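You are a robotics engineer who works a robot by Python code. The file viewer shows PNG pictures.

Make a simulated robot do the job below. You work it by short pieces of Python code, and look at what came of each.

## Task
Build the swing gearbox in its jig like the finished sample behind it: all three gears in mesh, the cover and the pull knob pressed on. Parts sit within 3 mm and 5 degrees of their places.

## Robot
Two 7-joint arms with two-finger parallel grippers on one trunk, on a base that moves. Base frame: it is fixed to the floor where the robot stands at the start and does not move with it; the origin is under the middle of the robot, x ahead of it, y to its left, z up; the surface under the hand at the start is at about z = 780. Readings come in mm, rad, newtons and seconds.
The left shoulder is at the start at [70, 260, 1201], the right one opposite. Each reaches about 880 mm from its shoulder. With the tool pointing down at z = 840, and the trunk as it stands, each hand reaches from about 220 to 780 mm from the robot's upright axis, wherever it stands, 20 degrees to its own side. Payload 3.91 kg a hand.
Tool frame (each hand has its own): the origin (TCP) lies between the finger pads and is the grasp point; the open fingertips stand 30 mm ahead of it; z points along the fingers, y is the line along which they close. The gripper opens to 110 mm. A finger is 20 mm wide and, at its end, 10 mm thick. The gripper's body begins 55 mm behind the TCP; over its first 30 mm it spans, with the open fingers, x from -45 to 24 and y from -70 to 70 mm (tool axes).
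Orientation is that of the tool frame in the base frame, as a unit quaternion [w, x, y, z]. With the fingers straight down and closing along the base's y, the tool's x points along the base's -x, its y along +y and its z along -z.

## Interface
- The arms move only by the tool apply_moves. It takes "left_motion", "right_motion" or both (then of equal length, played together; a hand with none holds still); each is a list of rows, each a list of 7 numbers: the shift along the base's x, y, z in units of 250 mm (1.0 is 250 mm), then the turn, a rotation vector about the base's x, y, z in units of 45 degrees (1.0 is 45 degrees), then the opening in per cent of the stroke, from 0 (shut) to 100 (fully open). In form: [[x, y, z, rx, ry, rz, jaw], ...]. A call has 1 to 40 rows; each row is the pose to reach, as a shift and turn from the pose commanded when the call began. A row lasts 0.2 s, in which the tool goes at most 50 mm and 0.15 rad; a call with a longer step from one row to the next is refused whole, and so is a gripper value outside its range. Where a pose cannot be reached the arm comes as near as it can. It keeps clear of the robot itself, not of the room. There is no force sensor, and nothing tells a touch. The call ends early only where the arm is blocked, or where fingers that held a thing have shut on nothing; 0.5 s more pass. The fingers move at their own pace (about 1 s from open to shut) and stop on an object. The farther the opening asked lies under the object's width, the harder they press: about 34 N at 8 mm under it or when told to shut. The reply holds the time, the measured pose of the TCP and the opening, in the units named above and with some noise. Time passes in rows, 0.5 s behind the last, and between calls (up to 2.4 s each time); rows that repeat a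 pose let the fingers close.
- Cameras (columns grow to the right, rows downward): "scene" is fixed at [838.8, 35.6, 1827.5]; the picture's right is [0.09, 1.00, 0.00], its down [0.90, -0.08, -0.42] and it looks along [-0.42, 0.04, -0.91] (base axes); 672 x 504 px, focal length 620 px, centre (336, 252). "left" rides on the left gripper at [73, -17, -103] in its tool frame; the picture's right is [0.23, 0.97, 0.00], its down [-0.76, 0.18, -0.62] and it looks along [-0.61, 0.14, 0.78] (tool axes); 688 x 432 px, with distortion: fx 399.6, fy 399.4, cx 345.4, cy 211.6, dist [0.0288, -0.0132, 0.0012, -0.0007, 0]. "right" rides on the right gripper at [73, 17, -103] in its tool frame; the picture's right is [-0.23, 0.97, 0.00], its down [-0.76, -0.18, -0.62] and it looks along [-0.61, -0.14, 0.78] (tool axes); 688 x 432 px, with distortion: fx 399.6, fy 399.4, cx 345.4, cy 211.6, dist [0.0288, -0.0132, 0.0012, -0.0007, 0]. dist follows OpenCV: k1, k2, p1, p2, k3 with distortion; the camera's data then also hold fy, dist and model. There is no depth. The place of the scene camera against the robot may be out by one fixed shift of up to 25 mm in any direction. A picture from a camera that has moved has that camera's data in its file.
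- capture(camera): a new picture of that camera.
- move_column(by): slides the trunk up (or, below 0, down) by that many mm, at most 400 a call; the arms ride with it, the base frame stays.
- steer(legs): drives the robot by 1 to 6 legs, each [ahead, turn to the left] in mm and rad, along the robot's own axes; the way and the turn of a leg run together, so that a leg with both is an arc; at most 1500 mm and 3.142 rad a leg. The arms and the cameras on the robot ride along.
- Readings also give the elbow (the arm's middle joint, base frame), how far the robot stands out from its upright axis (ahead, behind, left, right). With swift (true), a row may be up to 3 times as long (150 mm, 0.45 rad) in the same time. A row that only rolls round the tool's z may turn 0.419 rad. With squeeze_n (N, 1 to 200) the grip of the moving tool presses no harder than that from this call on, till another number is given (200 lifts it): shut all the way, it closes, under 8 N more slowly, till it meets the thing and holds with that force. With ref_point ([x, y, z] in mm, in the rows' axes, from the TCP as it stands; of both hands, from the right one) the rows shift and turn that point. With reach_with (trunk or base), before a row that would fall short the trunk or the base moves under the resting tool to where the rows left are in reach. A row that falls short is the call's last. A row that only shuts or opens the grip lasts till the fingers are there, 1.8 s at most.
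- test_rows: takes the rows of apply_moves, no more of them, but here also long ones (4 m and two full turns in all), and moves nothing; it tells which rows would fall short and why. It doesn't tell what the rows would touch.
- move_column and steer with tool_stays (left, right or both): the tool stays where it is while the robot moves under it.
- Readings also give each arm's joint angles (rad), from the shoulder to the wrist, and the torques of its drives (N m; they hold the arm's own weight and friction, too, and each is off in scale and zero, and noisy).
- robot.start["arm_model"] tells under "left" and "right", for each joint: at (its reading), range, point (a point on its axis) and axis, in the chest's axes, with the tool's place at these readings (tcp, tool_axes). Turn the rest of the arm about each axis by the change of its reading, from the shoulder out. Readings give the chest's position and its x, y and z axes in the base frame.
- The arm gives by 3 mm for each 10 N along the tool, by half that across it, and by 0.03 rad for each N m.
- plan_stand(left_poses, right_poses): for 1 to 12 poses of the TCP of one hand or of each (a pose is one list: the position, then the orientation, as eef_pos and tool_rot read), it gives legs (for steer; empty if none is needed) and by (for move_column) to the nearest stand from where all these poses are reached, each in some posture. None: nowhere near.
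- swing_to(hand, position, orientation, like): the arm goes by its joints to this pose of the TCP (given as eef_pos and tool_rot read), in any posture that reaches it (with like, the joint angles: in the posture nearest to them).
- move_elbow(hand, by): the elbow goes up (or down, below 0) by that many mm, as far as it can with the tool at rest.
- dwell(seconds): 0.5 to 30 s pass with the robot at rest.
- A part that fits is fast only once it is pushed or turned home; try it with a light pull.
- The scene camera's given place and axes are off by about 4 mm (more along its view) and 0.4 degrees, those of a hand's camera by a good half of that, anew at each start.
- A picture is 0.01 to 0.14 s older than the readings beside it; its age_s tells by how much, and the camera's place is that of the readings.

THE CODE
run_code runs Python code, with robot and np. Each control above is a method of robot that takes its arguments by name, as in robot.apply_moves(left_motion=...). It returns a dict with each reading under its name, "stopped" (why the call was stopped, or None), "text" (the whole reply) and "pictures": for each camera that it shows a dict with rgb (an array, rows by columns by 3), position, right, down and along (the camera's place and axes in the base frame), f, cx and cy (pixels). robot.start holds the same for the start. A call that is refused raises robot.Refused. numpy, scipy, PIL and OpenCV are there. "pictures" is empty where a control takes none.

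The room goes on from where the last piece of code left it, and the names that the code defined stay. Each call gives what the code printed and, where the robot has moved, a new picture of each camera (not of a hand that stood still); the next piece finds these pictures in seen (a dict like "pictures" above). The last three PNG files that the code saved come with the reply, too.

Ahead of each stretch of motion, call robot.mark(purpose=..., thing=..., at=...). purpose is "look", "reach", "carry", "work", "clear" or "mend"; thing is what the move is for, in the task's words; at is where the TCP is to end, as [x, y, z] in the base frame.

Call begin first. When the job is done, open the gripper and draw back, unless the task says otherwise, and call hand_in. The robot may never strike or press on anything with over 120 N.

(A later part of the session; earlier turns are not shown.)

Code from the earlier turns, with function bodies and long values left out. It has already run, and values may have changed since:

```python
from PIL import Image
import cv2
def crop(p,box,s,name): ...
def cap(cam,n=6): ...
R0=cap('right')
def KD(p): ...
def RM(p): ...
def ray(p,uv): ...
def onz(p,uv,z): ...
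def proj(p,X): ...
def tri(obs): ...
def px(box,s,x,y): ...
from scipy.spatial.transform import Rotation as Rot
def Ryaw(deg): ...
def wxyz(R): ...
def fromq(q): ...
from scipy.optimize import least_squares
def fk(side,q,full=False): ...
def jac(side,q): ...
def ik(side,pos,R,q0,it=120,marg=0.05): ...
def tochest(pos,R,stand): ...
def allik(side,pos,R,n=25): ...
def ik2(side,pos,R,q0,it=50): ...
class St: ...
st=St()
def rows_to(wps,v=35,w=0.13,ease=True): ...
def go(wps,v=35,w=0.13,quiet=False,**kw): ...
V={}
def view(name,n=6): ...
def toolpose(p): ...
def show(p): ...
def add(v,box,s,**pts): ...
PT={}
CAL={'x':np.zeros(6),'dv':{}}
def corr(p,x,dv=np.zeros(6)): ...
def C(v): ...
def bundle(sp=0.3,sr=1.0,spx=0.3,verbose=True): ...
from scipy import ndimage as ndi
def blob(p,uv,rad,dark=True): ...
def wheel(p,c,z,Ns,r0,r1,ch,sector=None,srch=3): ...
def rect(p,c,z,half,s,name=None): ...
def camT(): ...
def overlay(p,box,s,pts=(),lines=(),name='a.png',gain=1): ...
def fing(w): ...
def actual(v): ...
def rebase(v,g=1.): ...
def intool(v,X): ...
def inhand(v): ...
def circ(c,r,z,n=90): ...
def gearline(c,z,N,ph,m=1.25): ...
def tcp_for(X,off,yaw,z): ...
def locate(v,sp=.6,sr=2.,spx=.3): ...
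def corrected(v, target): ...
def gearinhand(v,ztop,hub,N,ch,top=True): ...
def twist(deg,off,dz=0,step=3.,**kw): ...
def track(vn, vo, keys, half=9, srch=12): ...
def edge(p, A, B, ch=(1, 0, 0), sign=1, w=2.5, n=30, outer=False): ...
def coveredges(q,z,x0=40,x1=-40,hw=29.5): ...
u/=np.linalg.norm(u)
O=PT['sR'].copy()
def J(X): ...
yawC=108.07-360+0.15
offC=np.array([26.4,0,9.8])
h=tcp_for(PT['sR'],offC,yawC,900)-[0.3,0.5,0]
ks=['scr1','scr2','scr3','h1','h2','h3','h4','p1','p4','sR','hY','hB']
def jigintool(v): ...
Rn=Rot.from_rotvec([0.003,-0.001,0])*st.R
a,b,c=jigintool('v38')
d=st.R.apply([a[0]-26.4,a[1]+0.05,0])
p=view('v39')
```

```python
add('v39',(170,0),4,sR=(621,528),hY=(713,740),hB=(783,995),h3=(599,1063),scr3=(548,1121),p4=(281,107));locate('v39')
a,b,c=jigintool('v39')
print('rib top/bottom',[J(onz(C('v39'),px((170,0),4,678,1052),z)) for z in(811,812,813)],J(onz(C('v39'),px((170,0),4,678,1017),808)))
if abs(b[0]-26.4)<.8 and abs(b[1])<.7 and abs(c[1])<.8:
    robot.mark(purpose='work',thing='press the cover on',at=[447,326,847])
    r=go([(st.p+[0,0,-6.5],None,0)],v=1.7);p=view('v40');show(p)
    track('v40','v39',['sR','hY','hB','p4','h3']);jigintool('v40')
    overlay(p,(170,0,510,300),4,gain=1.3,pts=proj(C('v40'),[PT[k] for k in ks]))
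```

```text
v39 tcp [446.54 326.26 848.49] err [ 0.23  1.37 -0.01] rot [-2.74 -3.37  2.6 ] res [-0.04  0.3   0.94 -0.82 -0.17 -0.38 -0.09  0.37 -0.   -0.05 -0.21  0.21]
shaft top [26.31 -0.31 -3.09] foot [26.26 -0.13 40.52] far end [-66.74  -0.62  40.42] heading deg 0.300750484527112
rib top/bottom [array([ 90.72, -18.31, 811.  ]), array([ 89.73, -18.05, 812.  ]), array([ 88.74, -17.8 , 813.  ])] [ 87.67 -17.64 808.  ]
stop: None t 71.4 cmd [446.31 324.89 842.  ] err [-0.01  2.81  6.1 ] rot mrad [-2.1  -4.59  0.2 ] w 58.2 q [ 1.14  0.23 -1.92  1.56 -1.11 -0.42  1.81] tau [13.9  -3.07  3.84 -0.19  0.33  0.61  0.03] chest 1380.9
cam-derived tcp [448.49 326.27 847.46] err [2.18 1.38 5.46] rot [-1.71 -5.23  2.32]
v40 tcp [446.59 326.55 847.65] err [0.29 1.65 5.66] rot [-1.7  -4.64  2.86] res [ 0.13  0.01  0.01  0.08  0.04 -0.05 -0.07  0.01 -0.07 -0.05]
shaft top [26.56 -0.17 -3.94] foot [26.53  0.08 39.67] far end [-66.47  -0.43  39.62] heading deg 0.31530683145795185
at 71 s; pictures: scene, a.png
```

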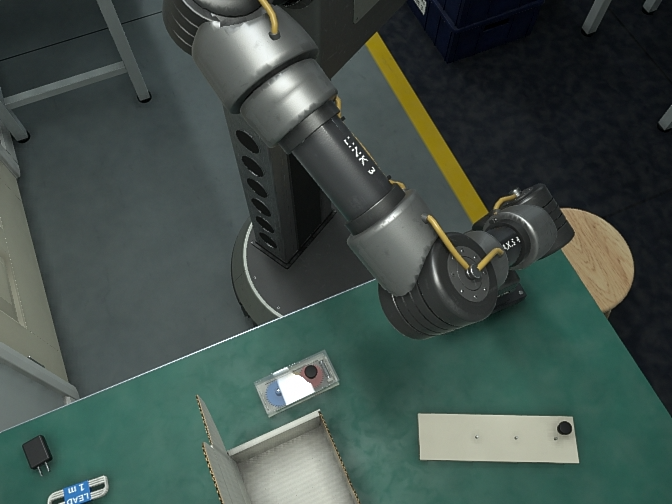

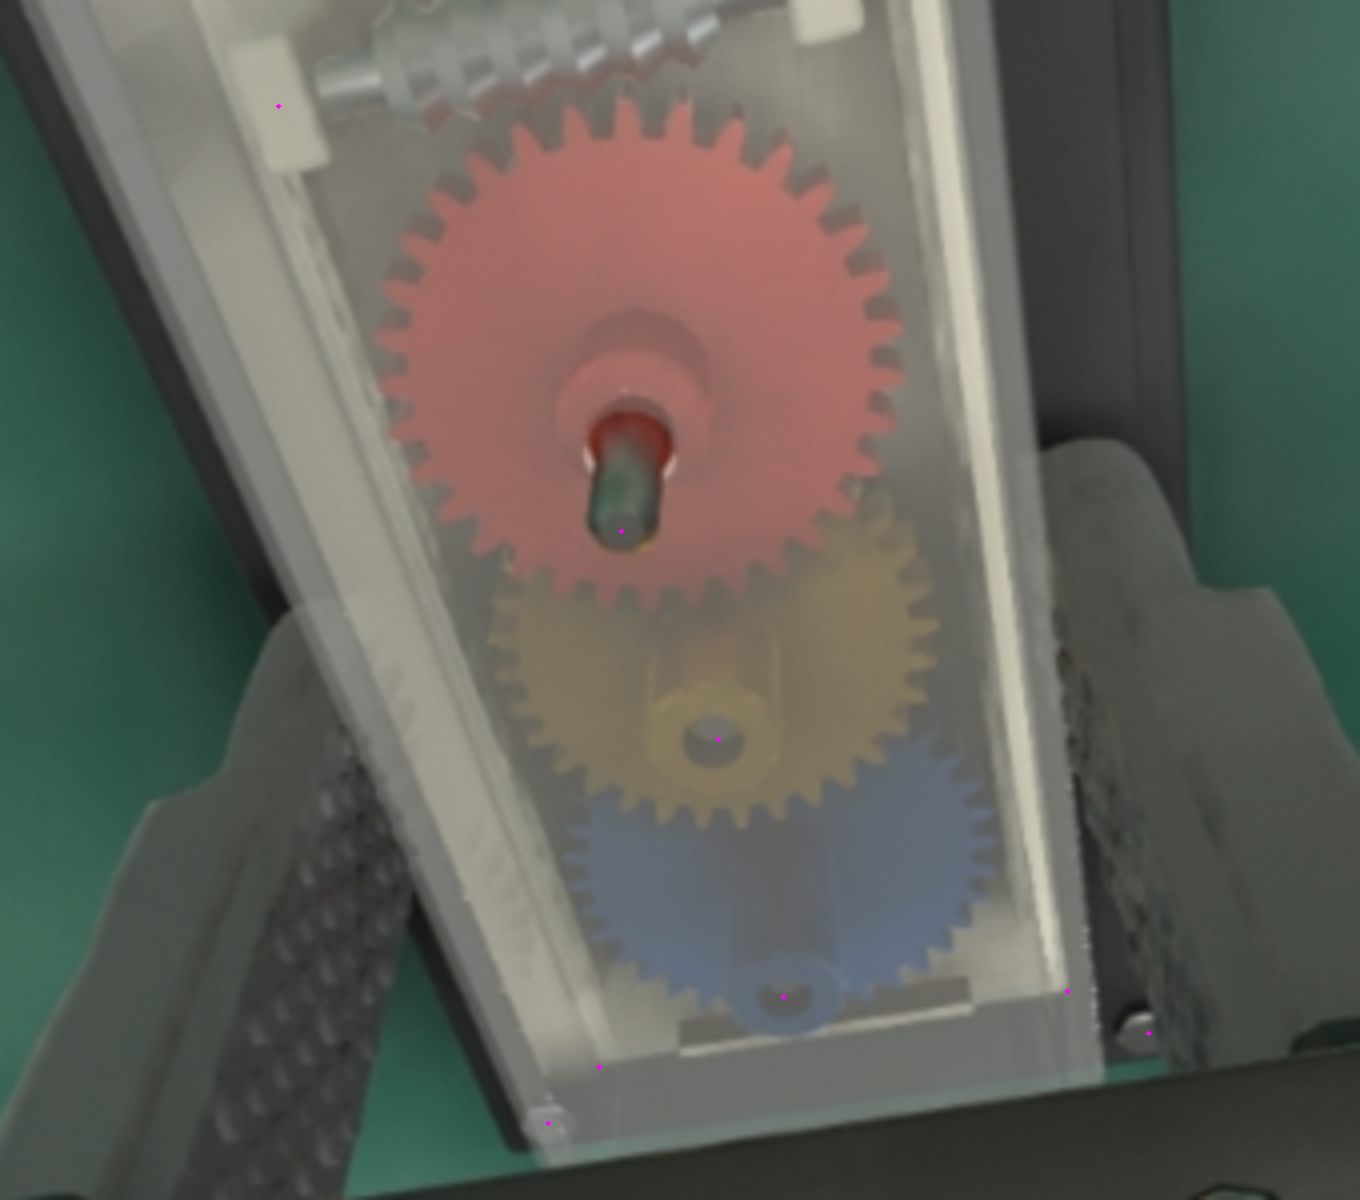

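```python
ims=[]
for v in('v37','v39','v40'):
    im=V[v]['rgb'][235:290,305:450].astype(float);im=np.clip((im-60)*3,0,255).astype(np.uint8);ims.append(cv2.resize(im,None,fx=8,fy=8,interpolation=cv2.INTER_CUBIC))
Image.fromarray(np.vstack(ims)).save('a.png')
q=inhand('v37')
for z in(38,39,40):
    print(z,edge(q,[-66.8-(z-39),-18,z],[-66.8-(z-39),20,z],sign=-1,w=2),edge(q,[-64.8-(z-39),-18,z],[-64.8-(z-39),20,z],sign=1,w=2))
q=inhand('v40');coveredges(q,8.8,45,20)
# sample: fit its pose from the known housing points, then read cover and knob heights
so32=dict(hB=(592,118),hY=(701,357),p4=(976,636),h4=(1061,626));soR=dict(hB=(345,610),hY=(506,517),p4=(746,221),p1=(858,424),h3=(98,510),h2=(287,752))
L={k:J(PT[k]) for k in PT}
def sw(x,P): return Rot.from_euler('z',x[3]).apply(P)+x[:3]
def f(x):
    c1=corr(V['v32'],CAL['x'],x[4:10]);c2=corr(R0,CAL['x'],x[10:16])
    return np.r_[np.concatenate([proj(c1,sw(x,L[k]))-px((60,0),4,*a) for k,a in so32.items()]+[proj(c2,sw(x,L[k]))-px((300,45),7,*a) for k,a in soR.items()])/.3,x[4:7]/.7,x[7:10]/2.5,x[10:13]/1.5,x[13:16]/3]
s=least_squares(f,np.r_[574,24,-24,np.radians(-70),np.zeros(12)]);xs=s.x;print(xs,s.fun[:20]*.3)
c1=corr(V['v32'],CAL['x'],xs[4:10]);c2=corr(R0,CAL['x'],xs[10:16])
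def sl(X):return Rot.from_euler('z',-xs[3]).apply(X-xs[:3])
for z in(837,838,839):print(z,sl(onz(c1,px((60,0),4,1054,722),z+xs[2])),[sl(onz(c2,px((300,45),7,*a),z+xs[2])) for a in((86,582),(964,451),(283,839))])
for z in(856,858,860):print(z,sl(onz(c1,px((60,0),4,757,619),z+xs[2])),sl(onz(c2,px((300,45),7,677,487),z+xs[2])))
```

```text
38 (array([-65.51, -18.  ,  38.  ]), array([-66.06,  20.  ,  38.  ]), 0.07) (array([-62.48, -18.  ,  38.  ]), array([-62.98,  20.  ,  38.  ]), 0.07)
39 (array([-66.8, -18. ,  39. ]), array([-66.8,  20. ,  39. ]), 0.17) (array([-63.46, -18.  ,  39.  ]), array([-63.95,  20.  ,  39.  ]), 0.06)
40 (array([-67.8, -18. ,  40. ]), array([-67.8,  20. ,  40. ]), 0.17) (array([-64.43, -18.  ,  40.  ]), array([-64.93,  20.  ,  40.  ]), 0.03)
z 8.8 width 59.137395614139194 59.04470627811225 mid y -0.1190474052452597 -0.02670892578144546 res 0.01 0.02
[574.58  23.89 -25.99  -1.22   0.08  -0.17  -0.12  -1.65   0.46   0.95  -0.36   0.77   0.54   0.15   1.18  -1.06] [ 0.16 -0.07 -0.22  0.27 -0.49 -0.05  0.58 -0.22  0.28  0.46  0.42  0.43 -0.06  0.14 -0.16 -0.53 -0.04 -0.68 -0.46  0.17]
837 [-39.72 -28.93 837.  ] [array([ 93.57, -29.04, 837.  ]), array([-39.  ,  29.49, 837.  ]), array([ 93.59,  30.51, 837.  ])]
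838 [-39.1  -29.17 838.  ] [array([ 93.22, -29.4 , 838.  ]), array([-39.04,  28.99, 838.  ]), array([ 93.24,  30.  , 838.  ])]
839 [-38.47 -29.41 839.  ] [array([ 92.88, -29.77, 839.  ]), array([-39.08,  28.48, 839.  ]), array([ 92.89,  29.5 , 839.  ])]
856 [ -0.84   1.   856.  ] [  0.16   1.02 856.  ]
858 [  0.13   0.17 858.  ] [ -0.11   0.1  858.  ]
860 [  1.1   -0.66 860.  ] [ -0.39  -0.81 860.  ]
at 71 s; pictures: a.png
```

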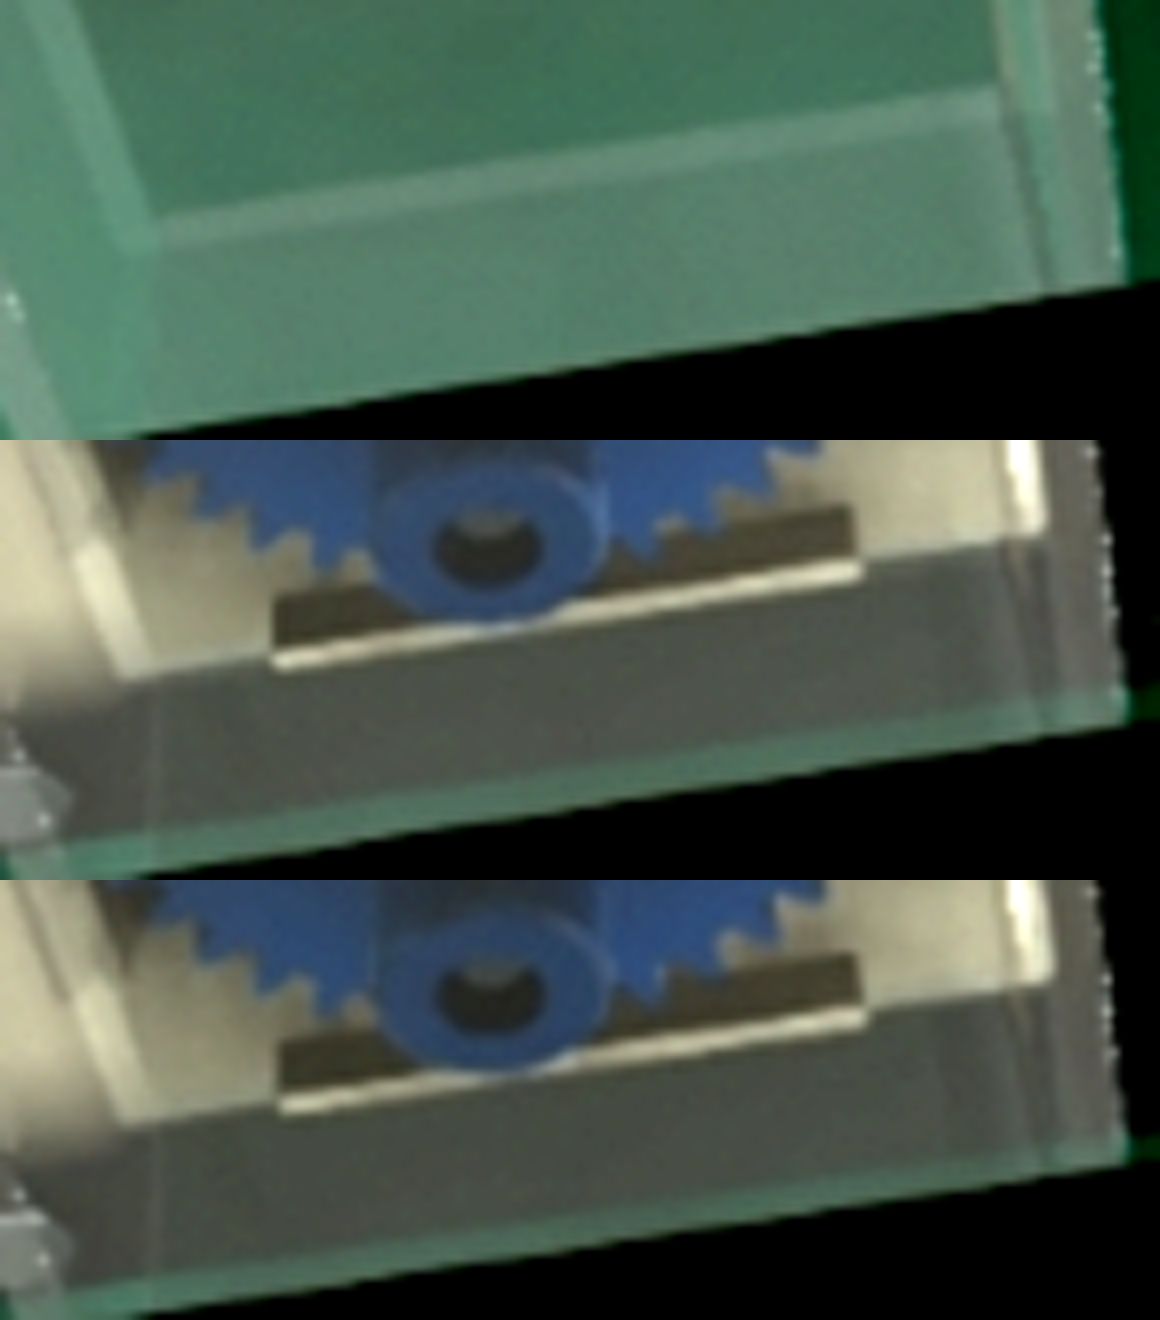

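```python
r=go([(st.p+[0,0,-7],None,0)],v=1.8);p=view('v41');show(p)
track('v41','v40',['sR','hY','hB','p4','h3']);jigintool('v41');q=inhand('v41');coveredges(q,8.8,45,20)
def rim(vs):
    ims=[]
    for v in vs:
        im=V[v]['rgb'][235:290,305:450].astype(float);im=np.clip((im-60)*3,0,255).astype(np.uint8);ims.append(cv2.resize(im,None,fx=8,fy=8,interpolation=cv2.INTER_CUBIC))
    Image.fromarray(np.vstack(ims)).save('b.png')
rim(['v37','v40','v41'])
overlay(p,(170,0,510,300),3,gain=1.3)
```

```text
stop: None t 72.2 cmd [446.31 324.89 835.  ] err [-0.11  2.91 12.9 ] rot mrad [-2.1  -4.59  0.2 ] w 58.2 q [ 1.14  0.23 -1.92  1.55 -1.11 -0.41  1.8 ] tau [ 7.84 -2.79  1.07 -2.27  1.04  0.15  0.03] chest 1382.1
cam-derived tcp [448.43 326.37 847.35] err [ 2.13  1.47 12.35] rot [-1.76 -5.62  2.3 ]
v41 tcp [446.6  326.57 847.61] err [ 0.29  1.68 12.61] rot [-1.63 -4.5   3.12] res [ 0.06  0.04  0.02  0.01  0.01  0.01 -0.03 -0.02  0.01 -0.02]
shaft top [26.58 -0.15 -3.99] foot [26.56  0.09 39.62] far end [-66.44  -0.44  39.58] heading deg 0.3302182575466715
z 8.8 width 59.13679507730571 59.03844133952562 mid y -0.11906797079402054 -0.026680398546558237 res 0.01 0.02
at 72 s; pictures: scene, b.png, a.png
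```

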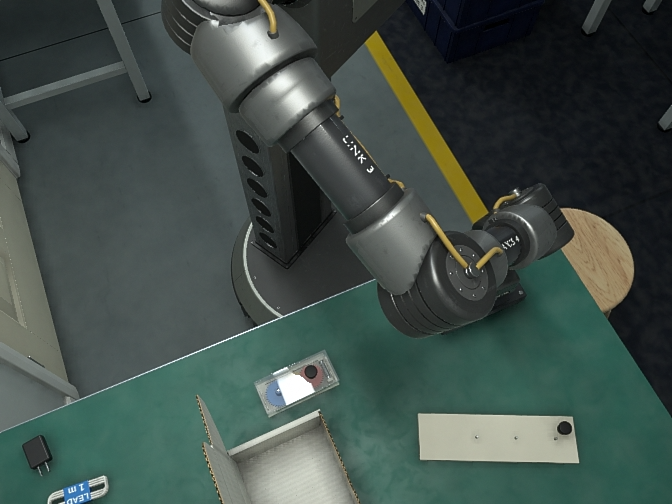

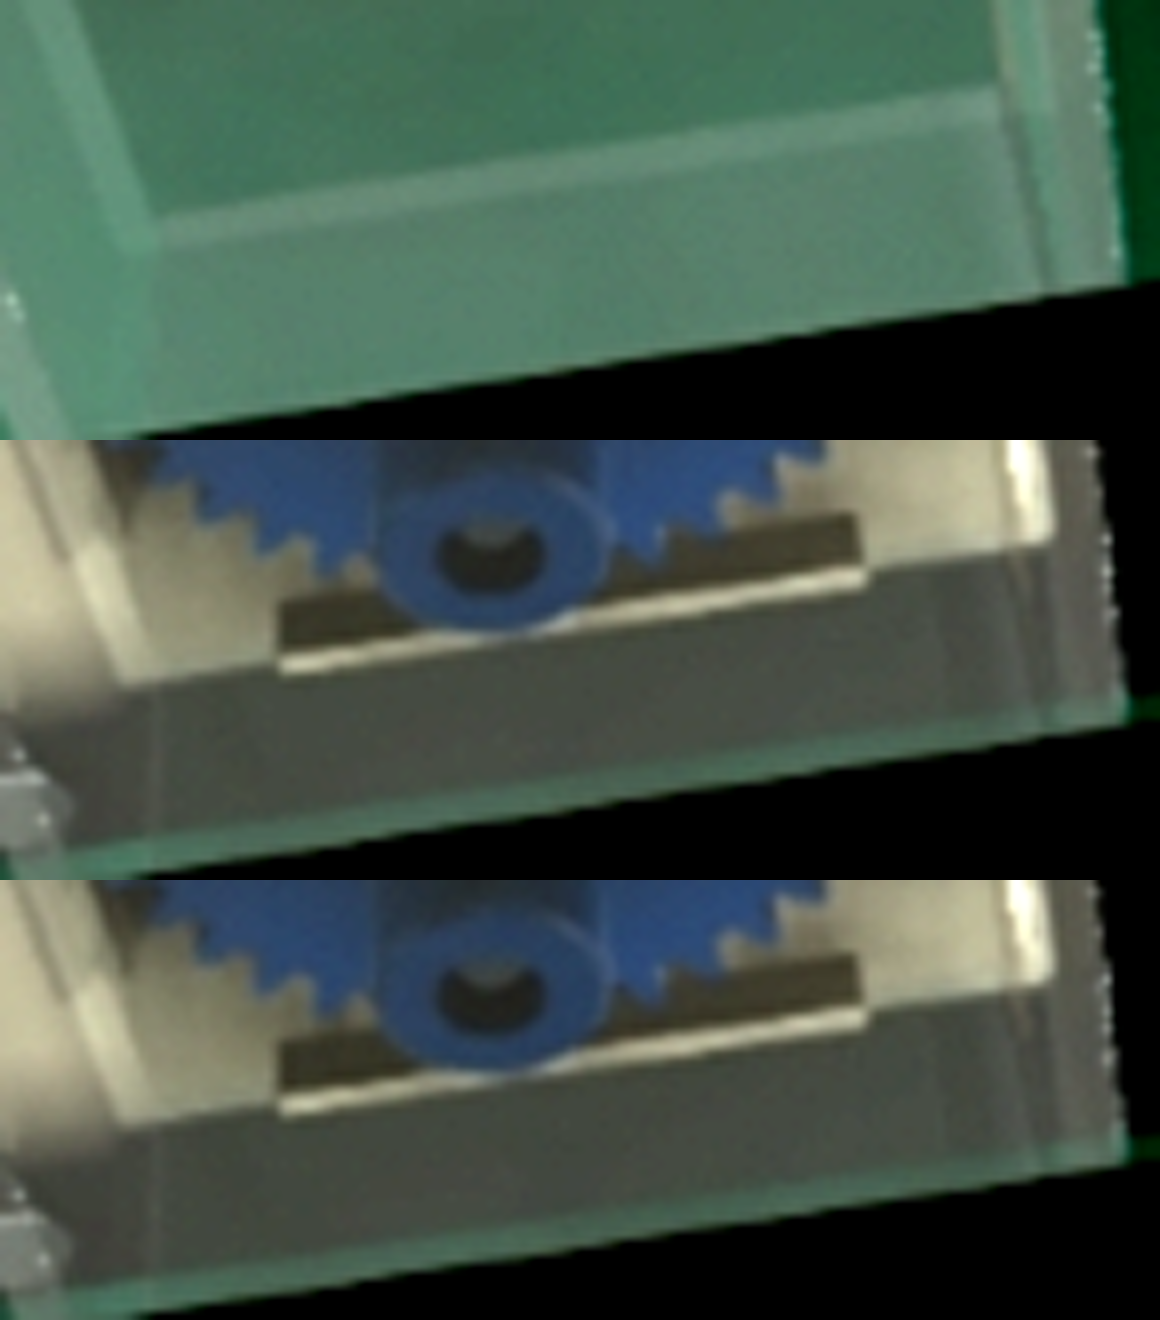

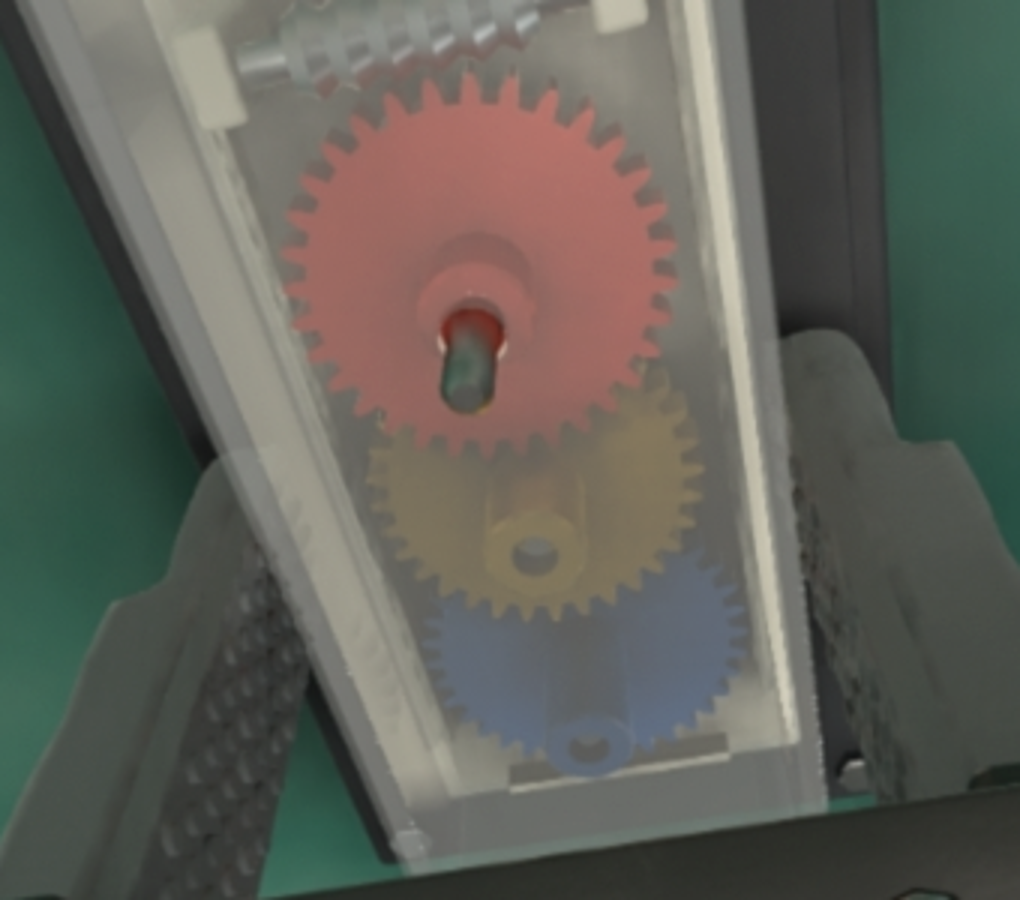

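```python
robot.mark(purpose='work',thing='light pull on the cover',at=[447,326,850])
r=go([([st.p[0],st.p[1],849],None,0),([st.p[0],st.p[1],850.6],None,0),([st.p[0],st.p[1],852],None,0)],v=5);p=view('v42');show(p)
track('v42','v41',['sR','hY','hB','p4','h3']);jigintool('v42');q=inhand('v42');coveredges(q,8.8,45,20)
rim(['v41','v42'])
Image.fromarray(np.clip(128+3*(V['v42']['rgb'].astype(int)-V['v41']['rgb']),0,255).astype(np.uint8)).resize((1376,864)).save('a.png')
```

```text
stop: None t 73.5 cmd [446.31 324.89 852.  ] err [ 0.19  2.91 -1.9 ] rot mrad [-1.83  2.62  0.21] w 58.2 q [ 1.14  0.24 -1.91  1.57 -1.12 -0.42  1.81] tau [20.82 -2.1   6.74  1.95 -0.67  0.56  0.16] chest 1381.2
cam-derived tcp [446.6  325.69 850.08] err [ 0.29  0.79 -1.92] rot [-0.67  1.39  1.1 ]
v42 tcp [446.65 326.42 847.9 ] err [ 0.34  1.53 -4.1 ] rot [-1.83 -0.7   2.39] res [ 0.23  0.09  0.04 -0.19 -0.02 -0.33 -0.2   0.26 -0.1   0.05]
shaft top [26.42 -0.16 -3.73] foot [26.44 -0.07 39.89] far end [-66.55  -0.54  39.94] heading deg 0.2883519532344003
z 8.8 width 59.136776506259935 59.038451988966344 mid y -0.1190586852711295 -0.026685723266922423 res 0.01 0.02
at 74 s; pictures: scene, b.png, a.png
```

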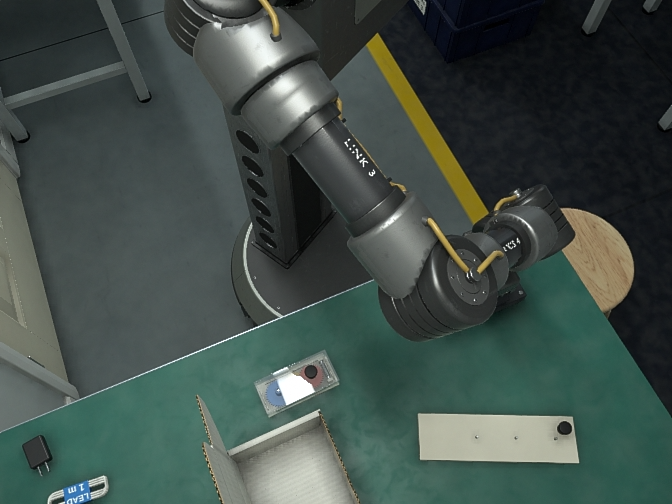

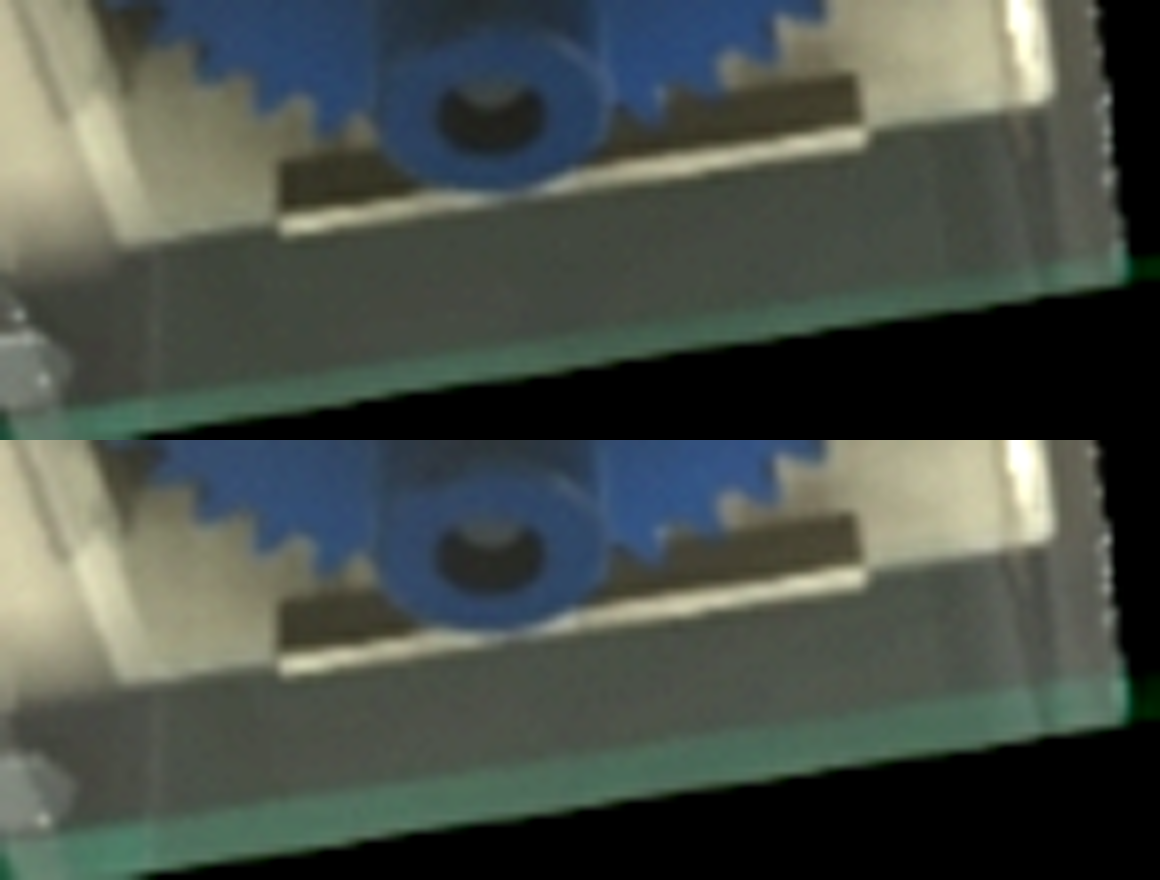

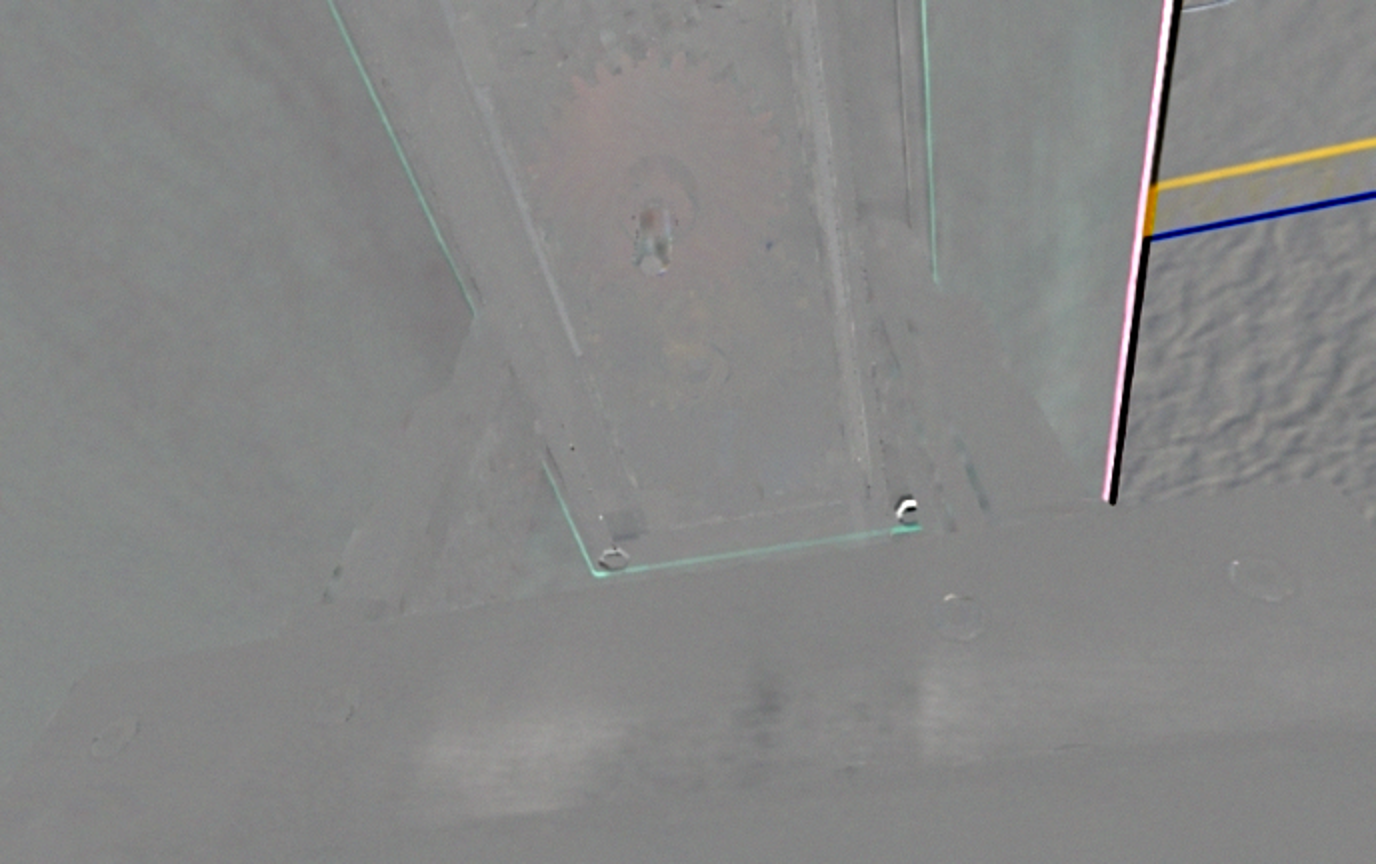

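```python
r=go([([st.p[0],st.p[1],848.3],None,0)],v=1.5)
robot.mark(purpose='clear',thing='cover',at=[446,325,900])
r=go([(None,None,65),(st.p+[0,0,52],None,67)],v=26);p=view('v43');show(p)
overlay(p,(190,0,490,260),4,gain=1.2,pts=proj(C('v43'),[PT[k] for k in ks]),name='c.png')
# knob outline from earlier views
add('v30',(205,0),4,p4=(330,234),p1=(660,113),h4=(231,106),h3=(586,902),sR=(570,476),hY=(641,620),hB=(711,805),scr3=(550,953));locate('v30')
K0=np.array([699,432,800.]);ims=[]
for v in('v0','v1','v3','v4','v30'):
    c=proj(C(v),K0);d=np.linalg.norm(V[v]['position']-K0);hw=int(22*400/d*1.15);print(v,c)
    im=Image.fromarray((255*(V[v]['rgb']/255.)**.6).astype(np.uint8)).crop((int(c[0])-hw,int(c[1])-hw,int(c[0])+hw,int(c[1])+hw)).resize((300,300),Image.BICUBIC);ims.append(np.array(im))
Image.fromarray(np.hstack(ims)).save('a.png')
```

```text
stop: None t 74.3 cmd [446.31 324.89 848.3 ] err [ 0.79  2.01 -0.1 ] rot mrad [-1.38 -0.17  1.38] w 58.2 q [ 1.14  0.24 -1.91  1.56 -1.11 -0.42  1.81] tau [19.1  -2.72  5.89  1.39 -0.48  0.71  0.15] chest 1381.3
stop: None t 76.0 cmd [446.31 324.89 900.3 ] err [ 0.29  1.81 -2.  ] rot mrad [-1.38 -0.17  0.2 ] w 74.3 q [ 1.23  0.26 -1.88  1.71 -1.22 -0.38  1.95] tau [20.4  -3.25  7.01  0.73  0.06  0.36  0.01] chest 1382.0
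cam-derived tcp [447.89 326.73 899.95] err [ 1.59  1.84 -0.35] rot [-2.16 -0.69  1.37]
v30 tcp [455.34 301.32 911.36] err [ 0.61  0.55 -1.14] rot [-0.83  2.79 -1.47] res [ 0.5   0.36 -0.16  0.19 -0.62 -0.44 -0.37 -0.03  0.03 -0.09  1.2  -0.3  -0.01  0.23 -0.02  0.03]
v0 [225.2  203.06]
v1 [569.31 122.81]
v3 [264.14   9.08]
v4 [231.25  59.95]
v30 [ 19.12 257.33]
at 76 s; pictures: scene, right, c.png, a.png
```

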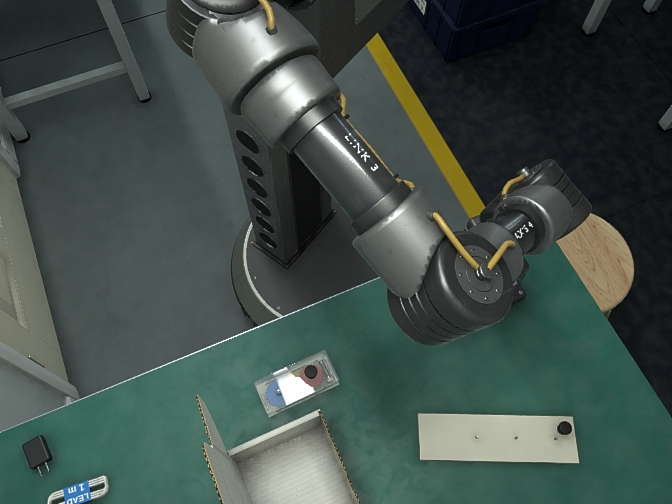

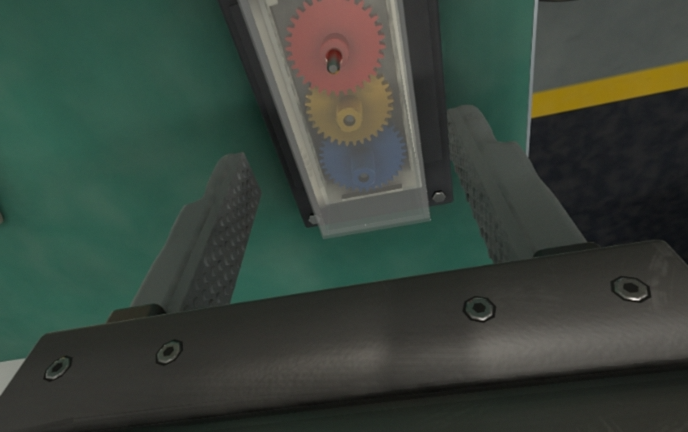

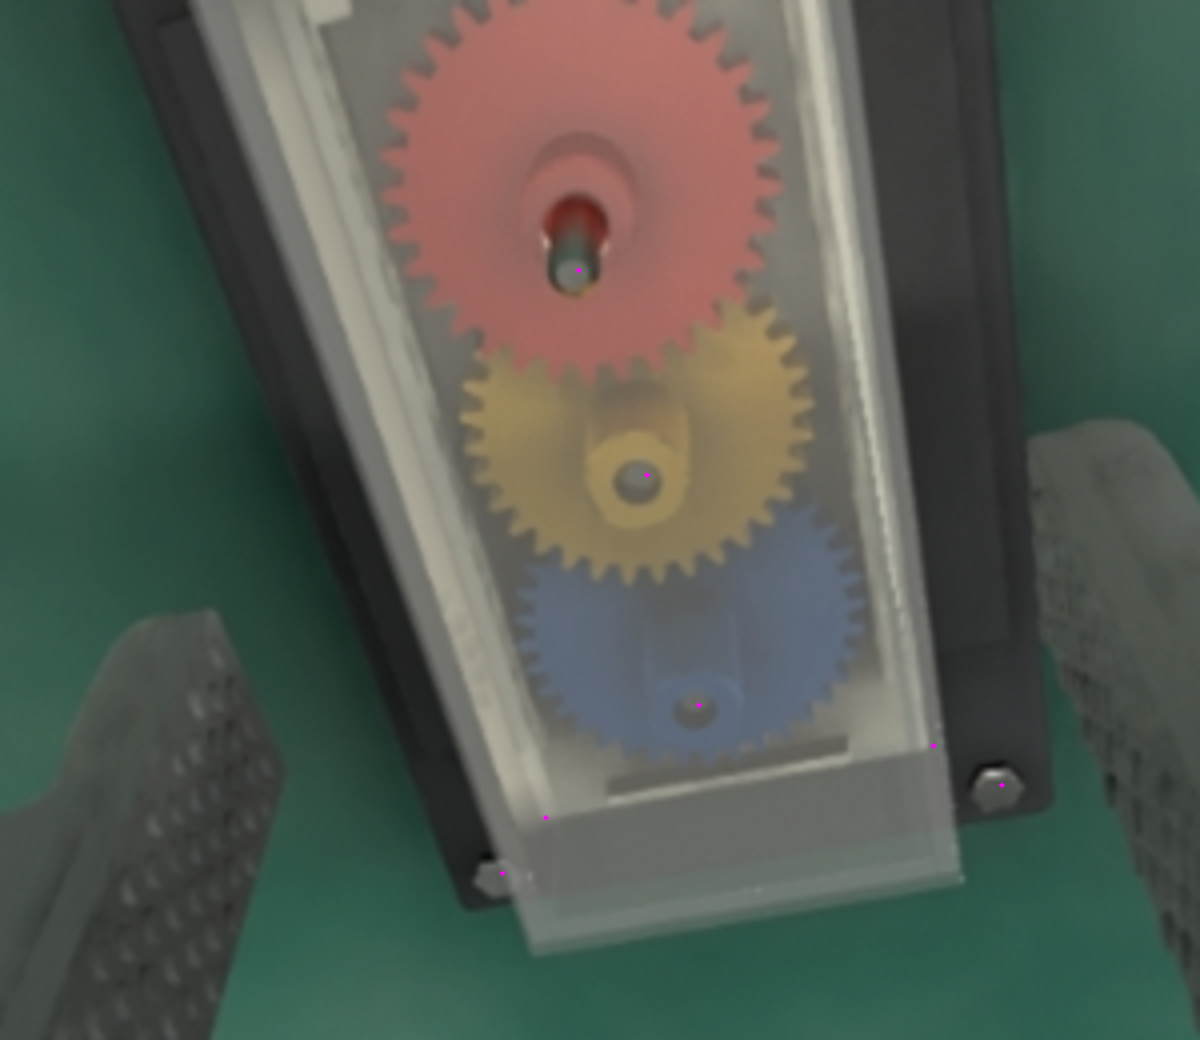

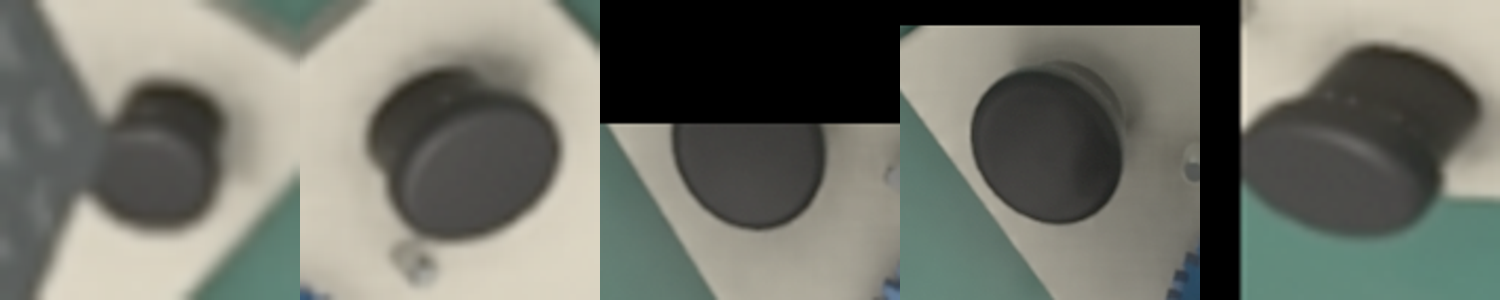

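```python
robot.mark(purpose='reach',thing='pull knob',at=[699,432,822])
r=robot.move_column(by=-180,tool_stays='right');st.last=r;print(r['stopped'],r['right_eef_pos'],r['chest position'])
w1=[([490,345,905],-250,55),([650,415,885],-242,40)];w2=[([699,433,865],-240,38)]
rows,_=rows_to(w1+w2+[([699,433,820],-240,38)],v=100,w=.4);tx=robot.test_rows(right_motion=rows)['text'];print(tx)
if tx.startswith('every'):
    r=go(w1,v=40);view('v44');r=go(w2,v=25);p=view('v45');show(p)
    overlay(V['v44'],(100,0,440,260),3,pts=proj(C('v44'),[PT[k] for k in('pin3','tC','tD')]),name='b.png')
    overlay(p,(190,0,490,220),4,pts=proj(C('v45'),[PT[k] for k in('pin3','tC','tD')]))
```

```text
None [446.2, 326.5, 898.7] [83.5, 91.8, 1201.3]
every row is in reach
stop: None t 81.1 cmd [650. 415. 885.] err [1.3 2.1 1.2] rot mrad [-6.52 -3.08 -2.85] w 44.2 q [ 1.69  0.26 -2.09  1.21 -1.16  0.28  1.32] tau [26.92 -1.81  6.9  -3.13  0.11  0.18  0.1 ] chest 1201.7
stop: None t 82.4 cmd [699. 433. 865.] err [ 0.9  2.9 -0.2] rot mrad [-5.46 -1.46 -4.49] w 41.3 q [ 1.62  0.15 -2.2   0.84 -1.12  0.44  1.09] tau [27.94 -2.46  4.61 -4.26  0.09  0.21  0.09] chest 1201.7
cam-derived tcp [700.89 433.97 864.88] err [ 1.89  0.97 -0.12] rot [-4.25 -0.61 -4.26]
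at 82 s; pictures: scene, right, left, b.png, a.png
```

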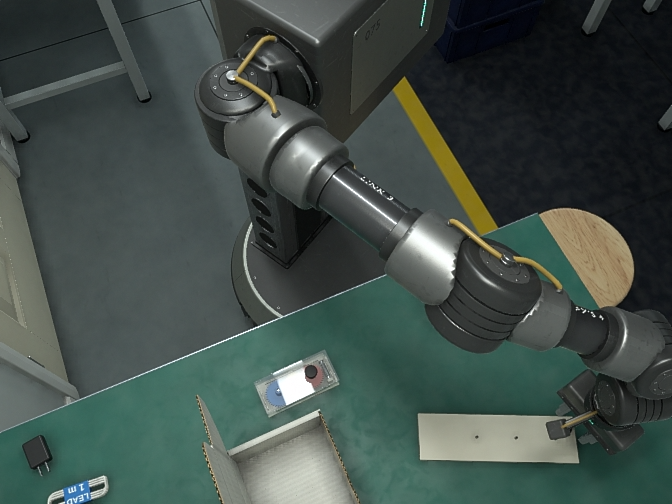

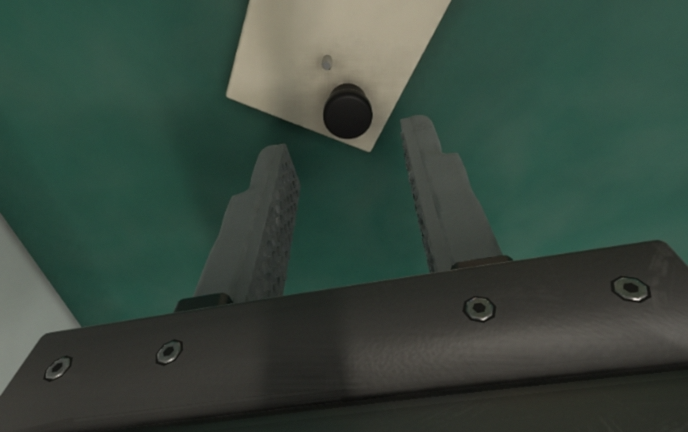

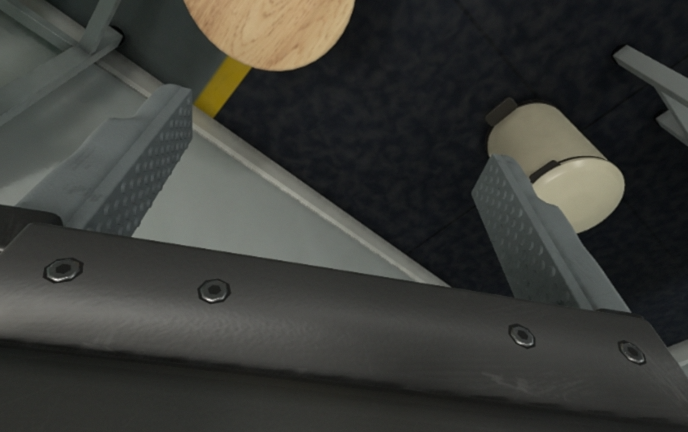

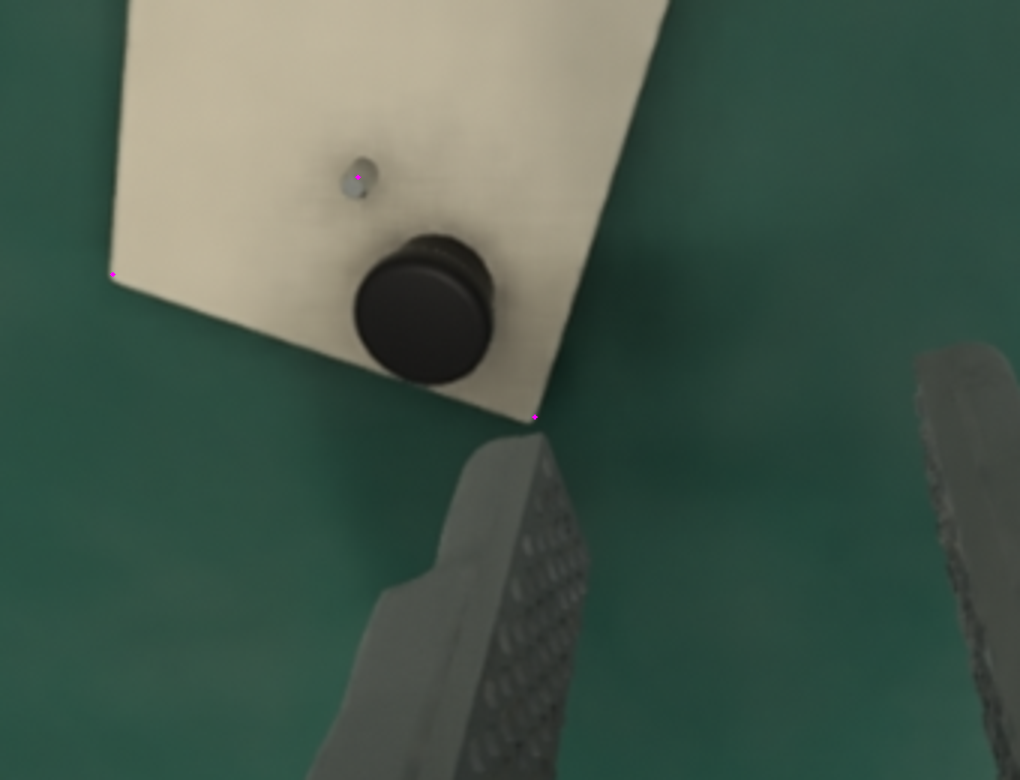

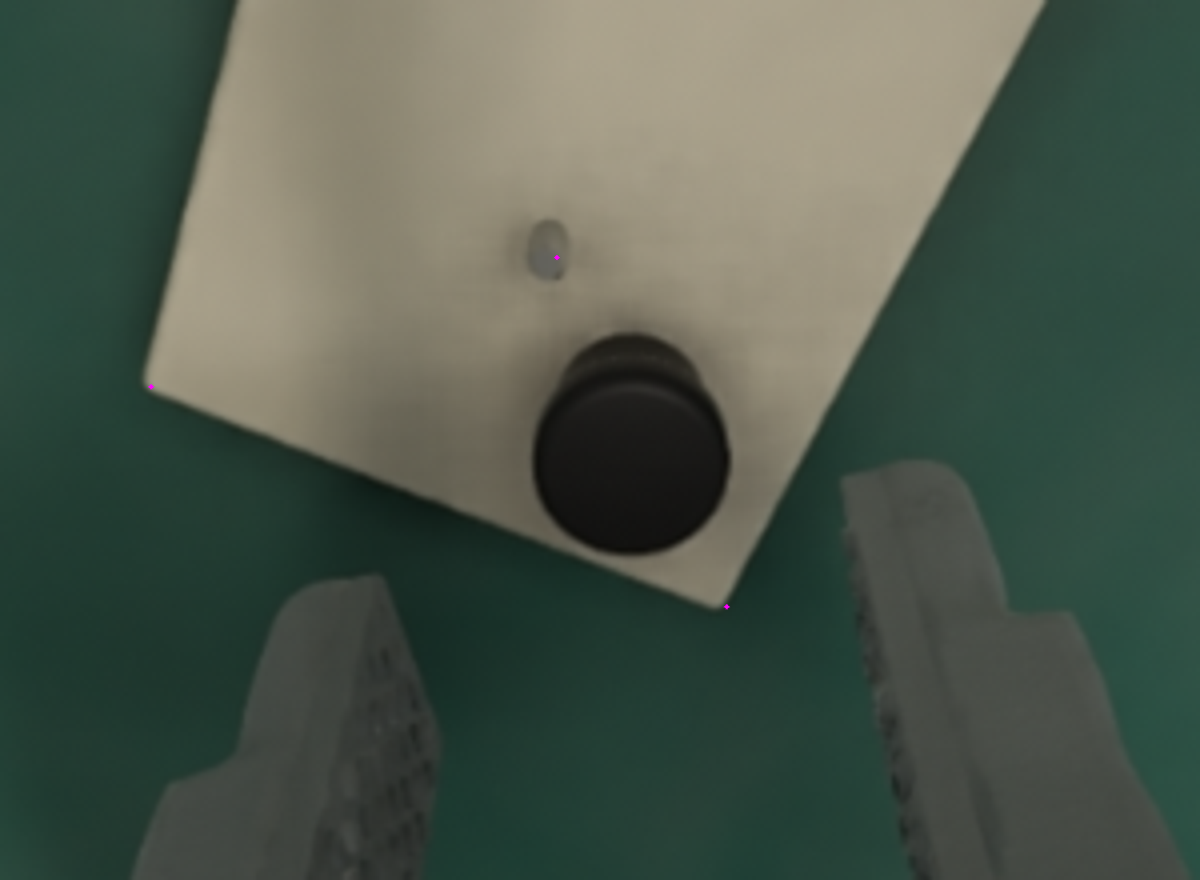

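```python
add('v44',(100,0),3,pin3=(356,185),tC=(533,425),tD=(108,280));add('v45',(190,0),4,pin3=(547,263),tC=(722,611),tD=(143,387));locate('v44');locate('v45')
def contour(p,c,r0,r1,angs=np.arange(0,360,5)):
    g=np.sqrt(p['rgb'].astype(float).mean(2));g=p['rgb'].astype(float).mean(2);out=[]
    for a in np.radians(angs):
        rs=np.arange(r0,r1,.1);s=ndi.map_coordinates(g,[c[1]+rs*np.sin(a),c[0]+rs*np.cos(a)],order=1,mode='nearest')
        gr=ndi.gaussian_filter1d(s,6,order=1);i=np.argmax(gr>.5*gr.max());i+=np.argmax(gr[i:i+25]);uv=c+rs[i]*np.array([np.cos(a),np.sin(a)])
        if uv.min()>2:out.append(uv)
    return np.array(out)
def silres(p,uv,xy,z0,z1,z2,r0,r1,tilt=(0,0)):
    D=np.array([ray(p,a)[1] for a in uv]) if uv.shape[1]==2 else uv;o=p['position']
    zs=np.r_[np.linspace(z0,z1,25),np.linspace(z1,z2,15)];rr=np.r_[np.full(25,r0),np.full(15,r1)]
    X=o[:2]+D[:,None,:2]*((zs-o[2])/D[:,2:3])[...,None]
    return (np.linalg.norm(X-xy-np.outer(zs-z2,tilt),axis=2)-rr).min(1)
KC={}
for v in('v1','v4','v30','v44','v45'):
    c=C(v);d=np.linalg.norm(c['position']-K0);uv=contour(c,proj(c,[699.3,433,801]),8*400/d,(24 if v!='v30' else 32)*400/d);KC[v]=(c,np.array([ray(c,a)[1] for a in uv]))
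def f(x):return np.concatenate([silres(c,D,x[:2]+x[7+2*i:9+2*i],*x[2:7]) for i,(c,D) in enumerate(KC.values())]+[x[7:]*.5])
s=least_squares(f,np.r_[699.3,433,788,801,806,10,12,np.zeros(10)],loss='cauchy',f_scale=.15);KN=s.x;print(KN,np.median(abs(s.fun)))
print(PT['tC'],PT['tD'],PT['tA'])
KX=np.r_[KN[:2]+KN[-2:],KN[4]];print(intool('v45',KX))
```

```text
v44 tcp [651.28 415.92 884.29] err [ 1.28  0.92 -0.71] rot [-5.82 -3.37  0.4 ] res [-0.17 -0.2  -0.14 -0.25  0.34  0.35]
v45 tcp [700.13 433.52 864.42] err [ 1.13  0.52 -0.58] rot [-4.71 -0.61 -3.12] res [ 0.48 -0.43 -0.54 -0.14  0.03  0.72]
[700.15 432.43 788.54 800.85 804.82   8.68  10.73   0.02   0.19   0.02   0.49  -1.1   -0.59  -0.06  -0.04   0.1   -0.14] 0.06679457413483725
[681.17 455.72 786.97] [755.13 447.11 787.53] [650.9  198.42 787.97]
[ 0.86  0.39 59.61]
at 82 s; pictures: none, as the robot has not moved
```

```python
r=go([(corrected('v45',tcp_for(KX,[-0.3,0,16],-240,820.8))+[0,0,.3],-240,29)],v=15);p=view('v46');show(p)
overlay(p,(170,20,490,240),4,pts=proj(C('v46'),[PT[k] for k in('pin3','tC','tD')]),gain=1.5)
```

```text
stop: None t 83.5 cmd [699.27 431.52 821.68] err [ 1.03  1.38 -1.18] rot mrad [-4.46  0.27 -4.49] w 32.6 q [ 1.54  0.13 -2.22  0.76 -1.07  0.43  1.06] tau [28.39 -1.89  4.52 -4.15  0.11  0.16  0.05] chest 1201.7
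cam-derived tcp [700.86 432.22 820.62] err [ 1.59  0.7  -1.05] rot [-5.63  1.22 -3.69]
at 83 s; pictures: scene, right, a.png
```

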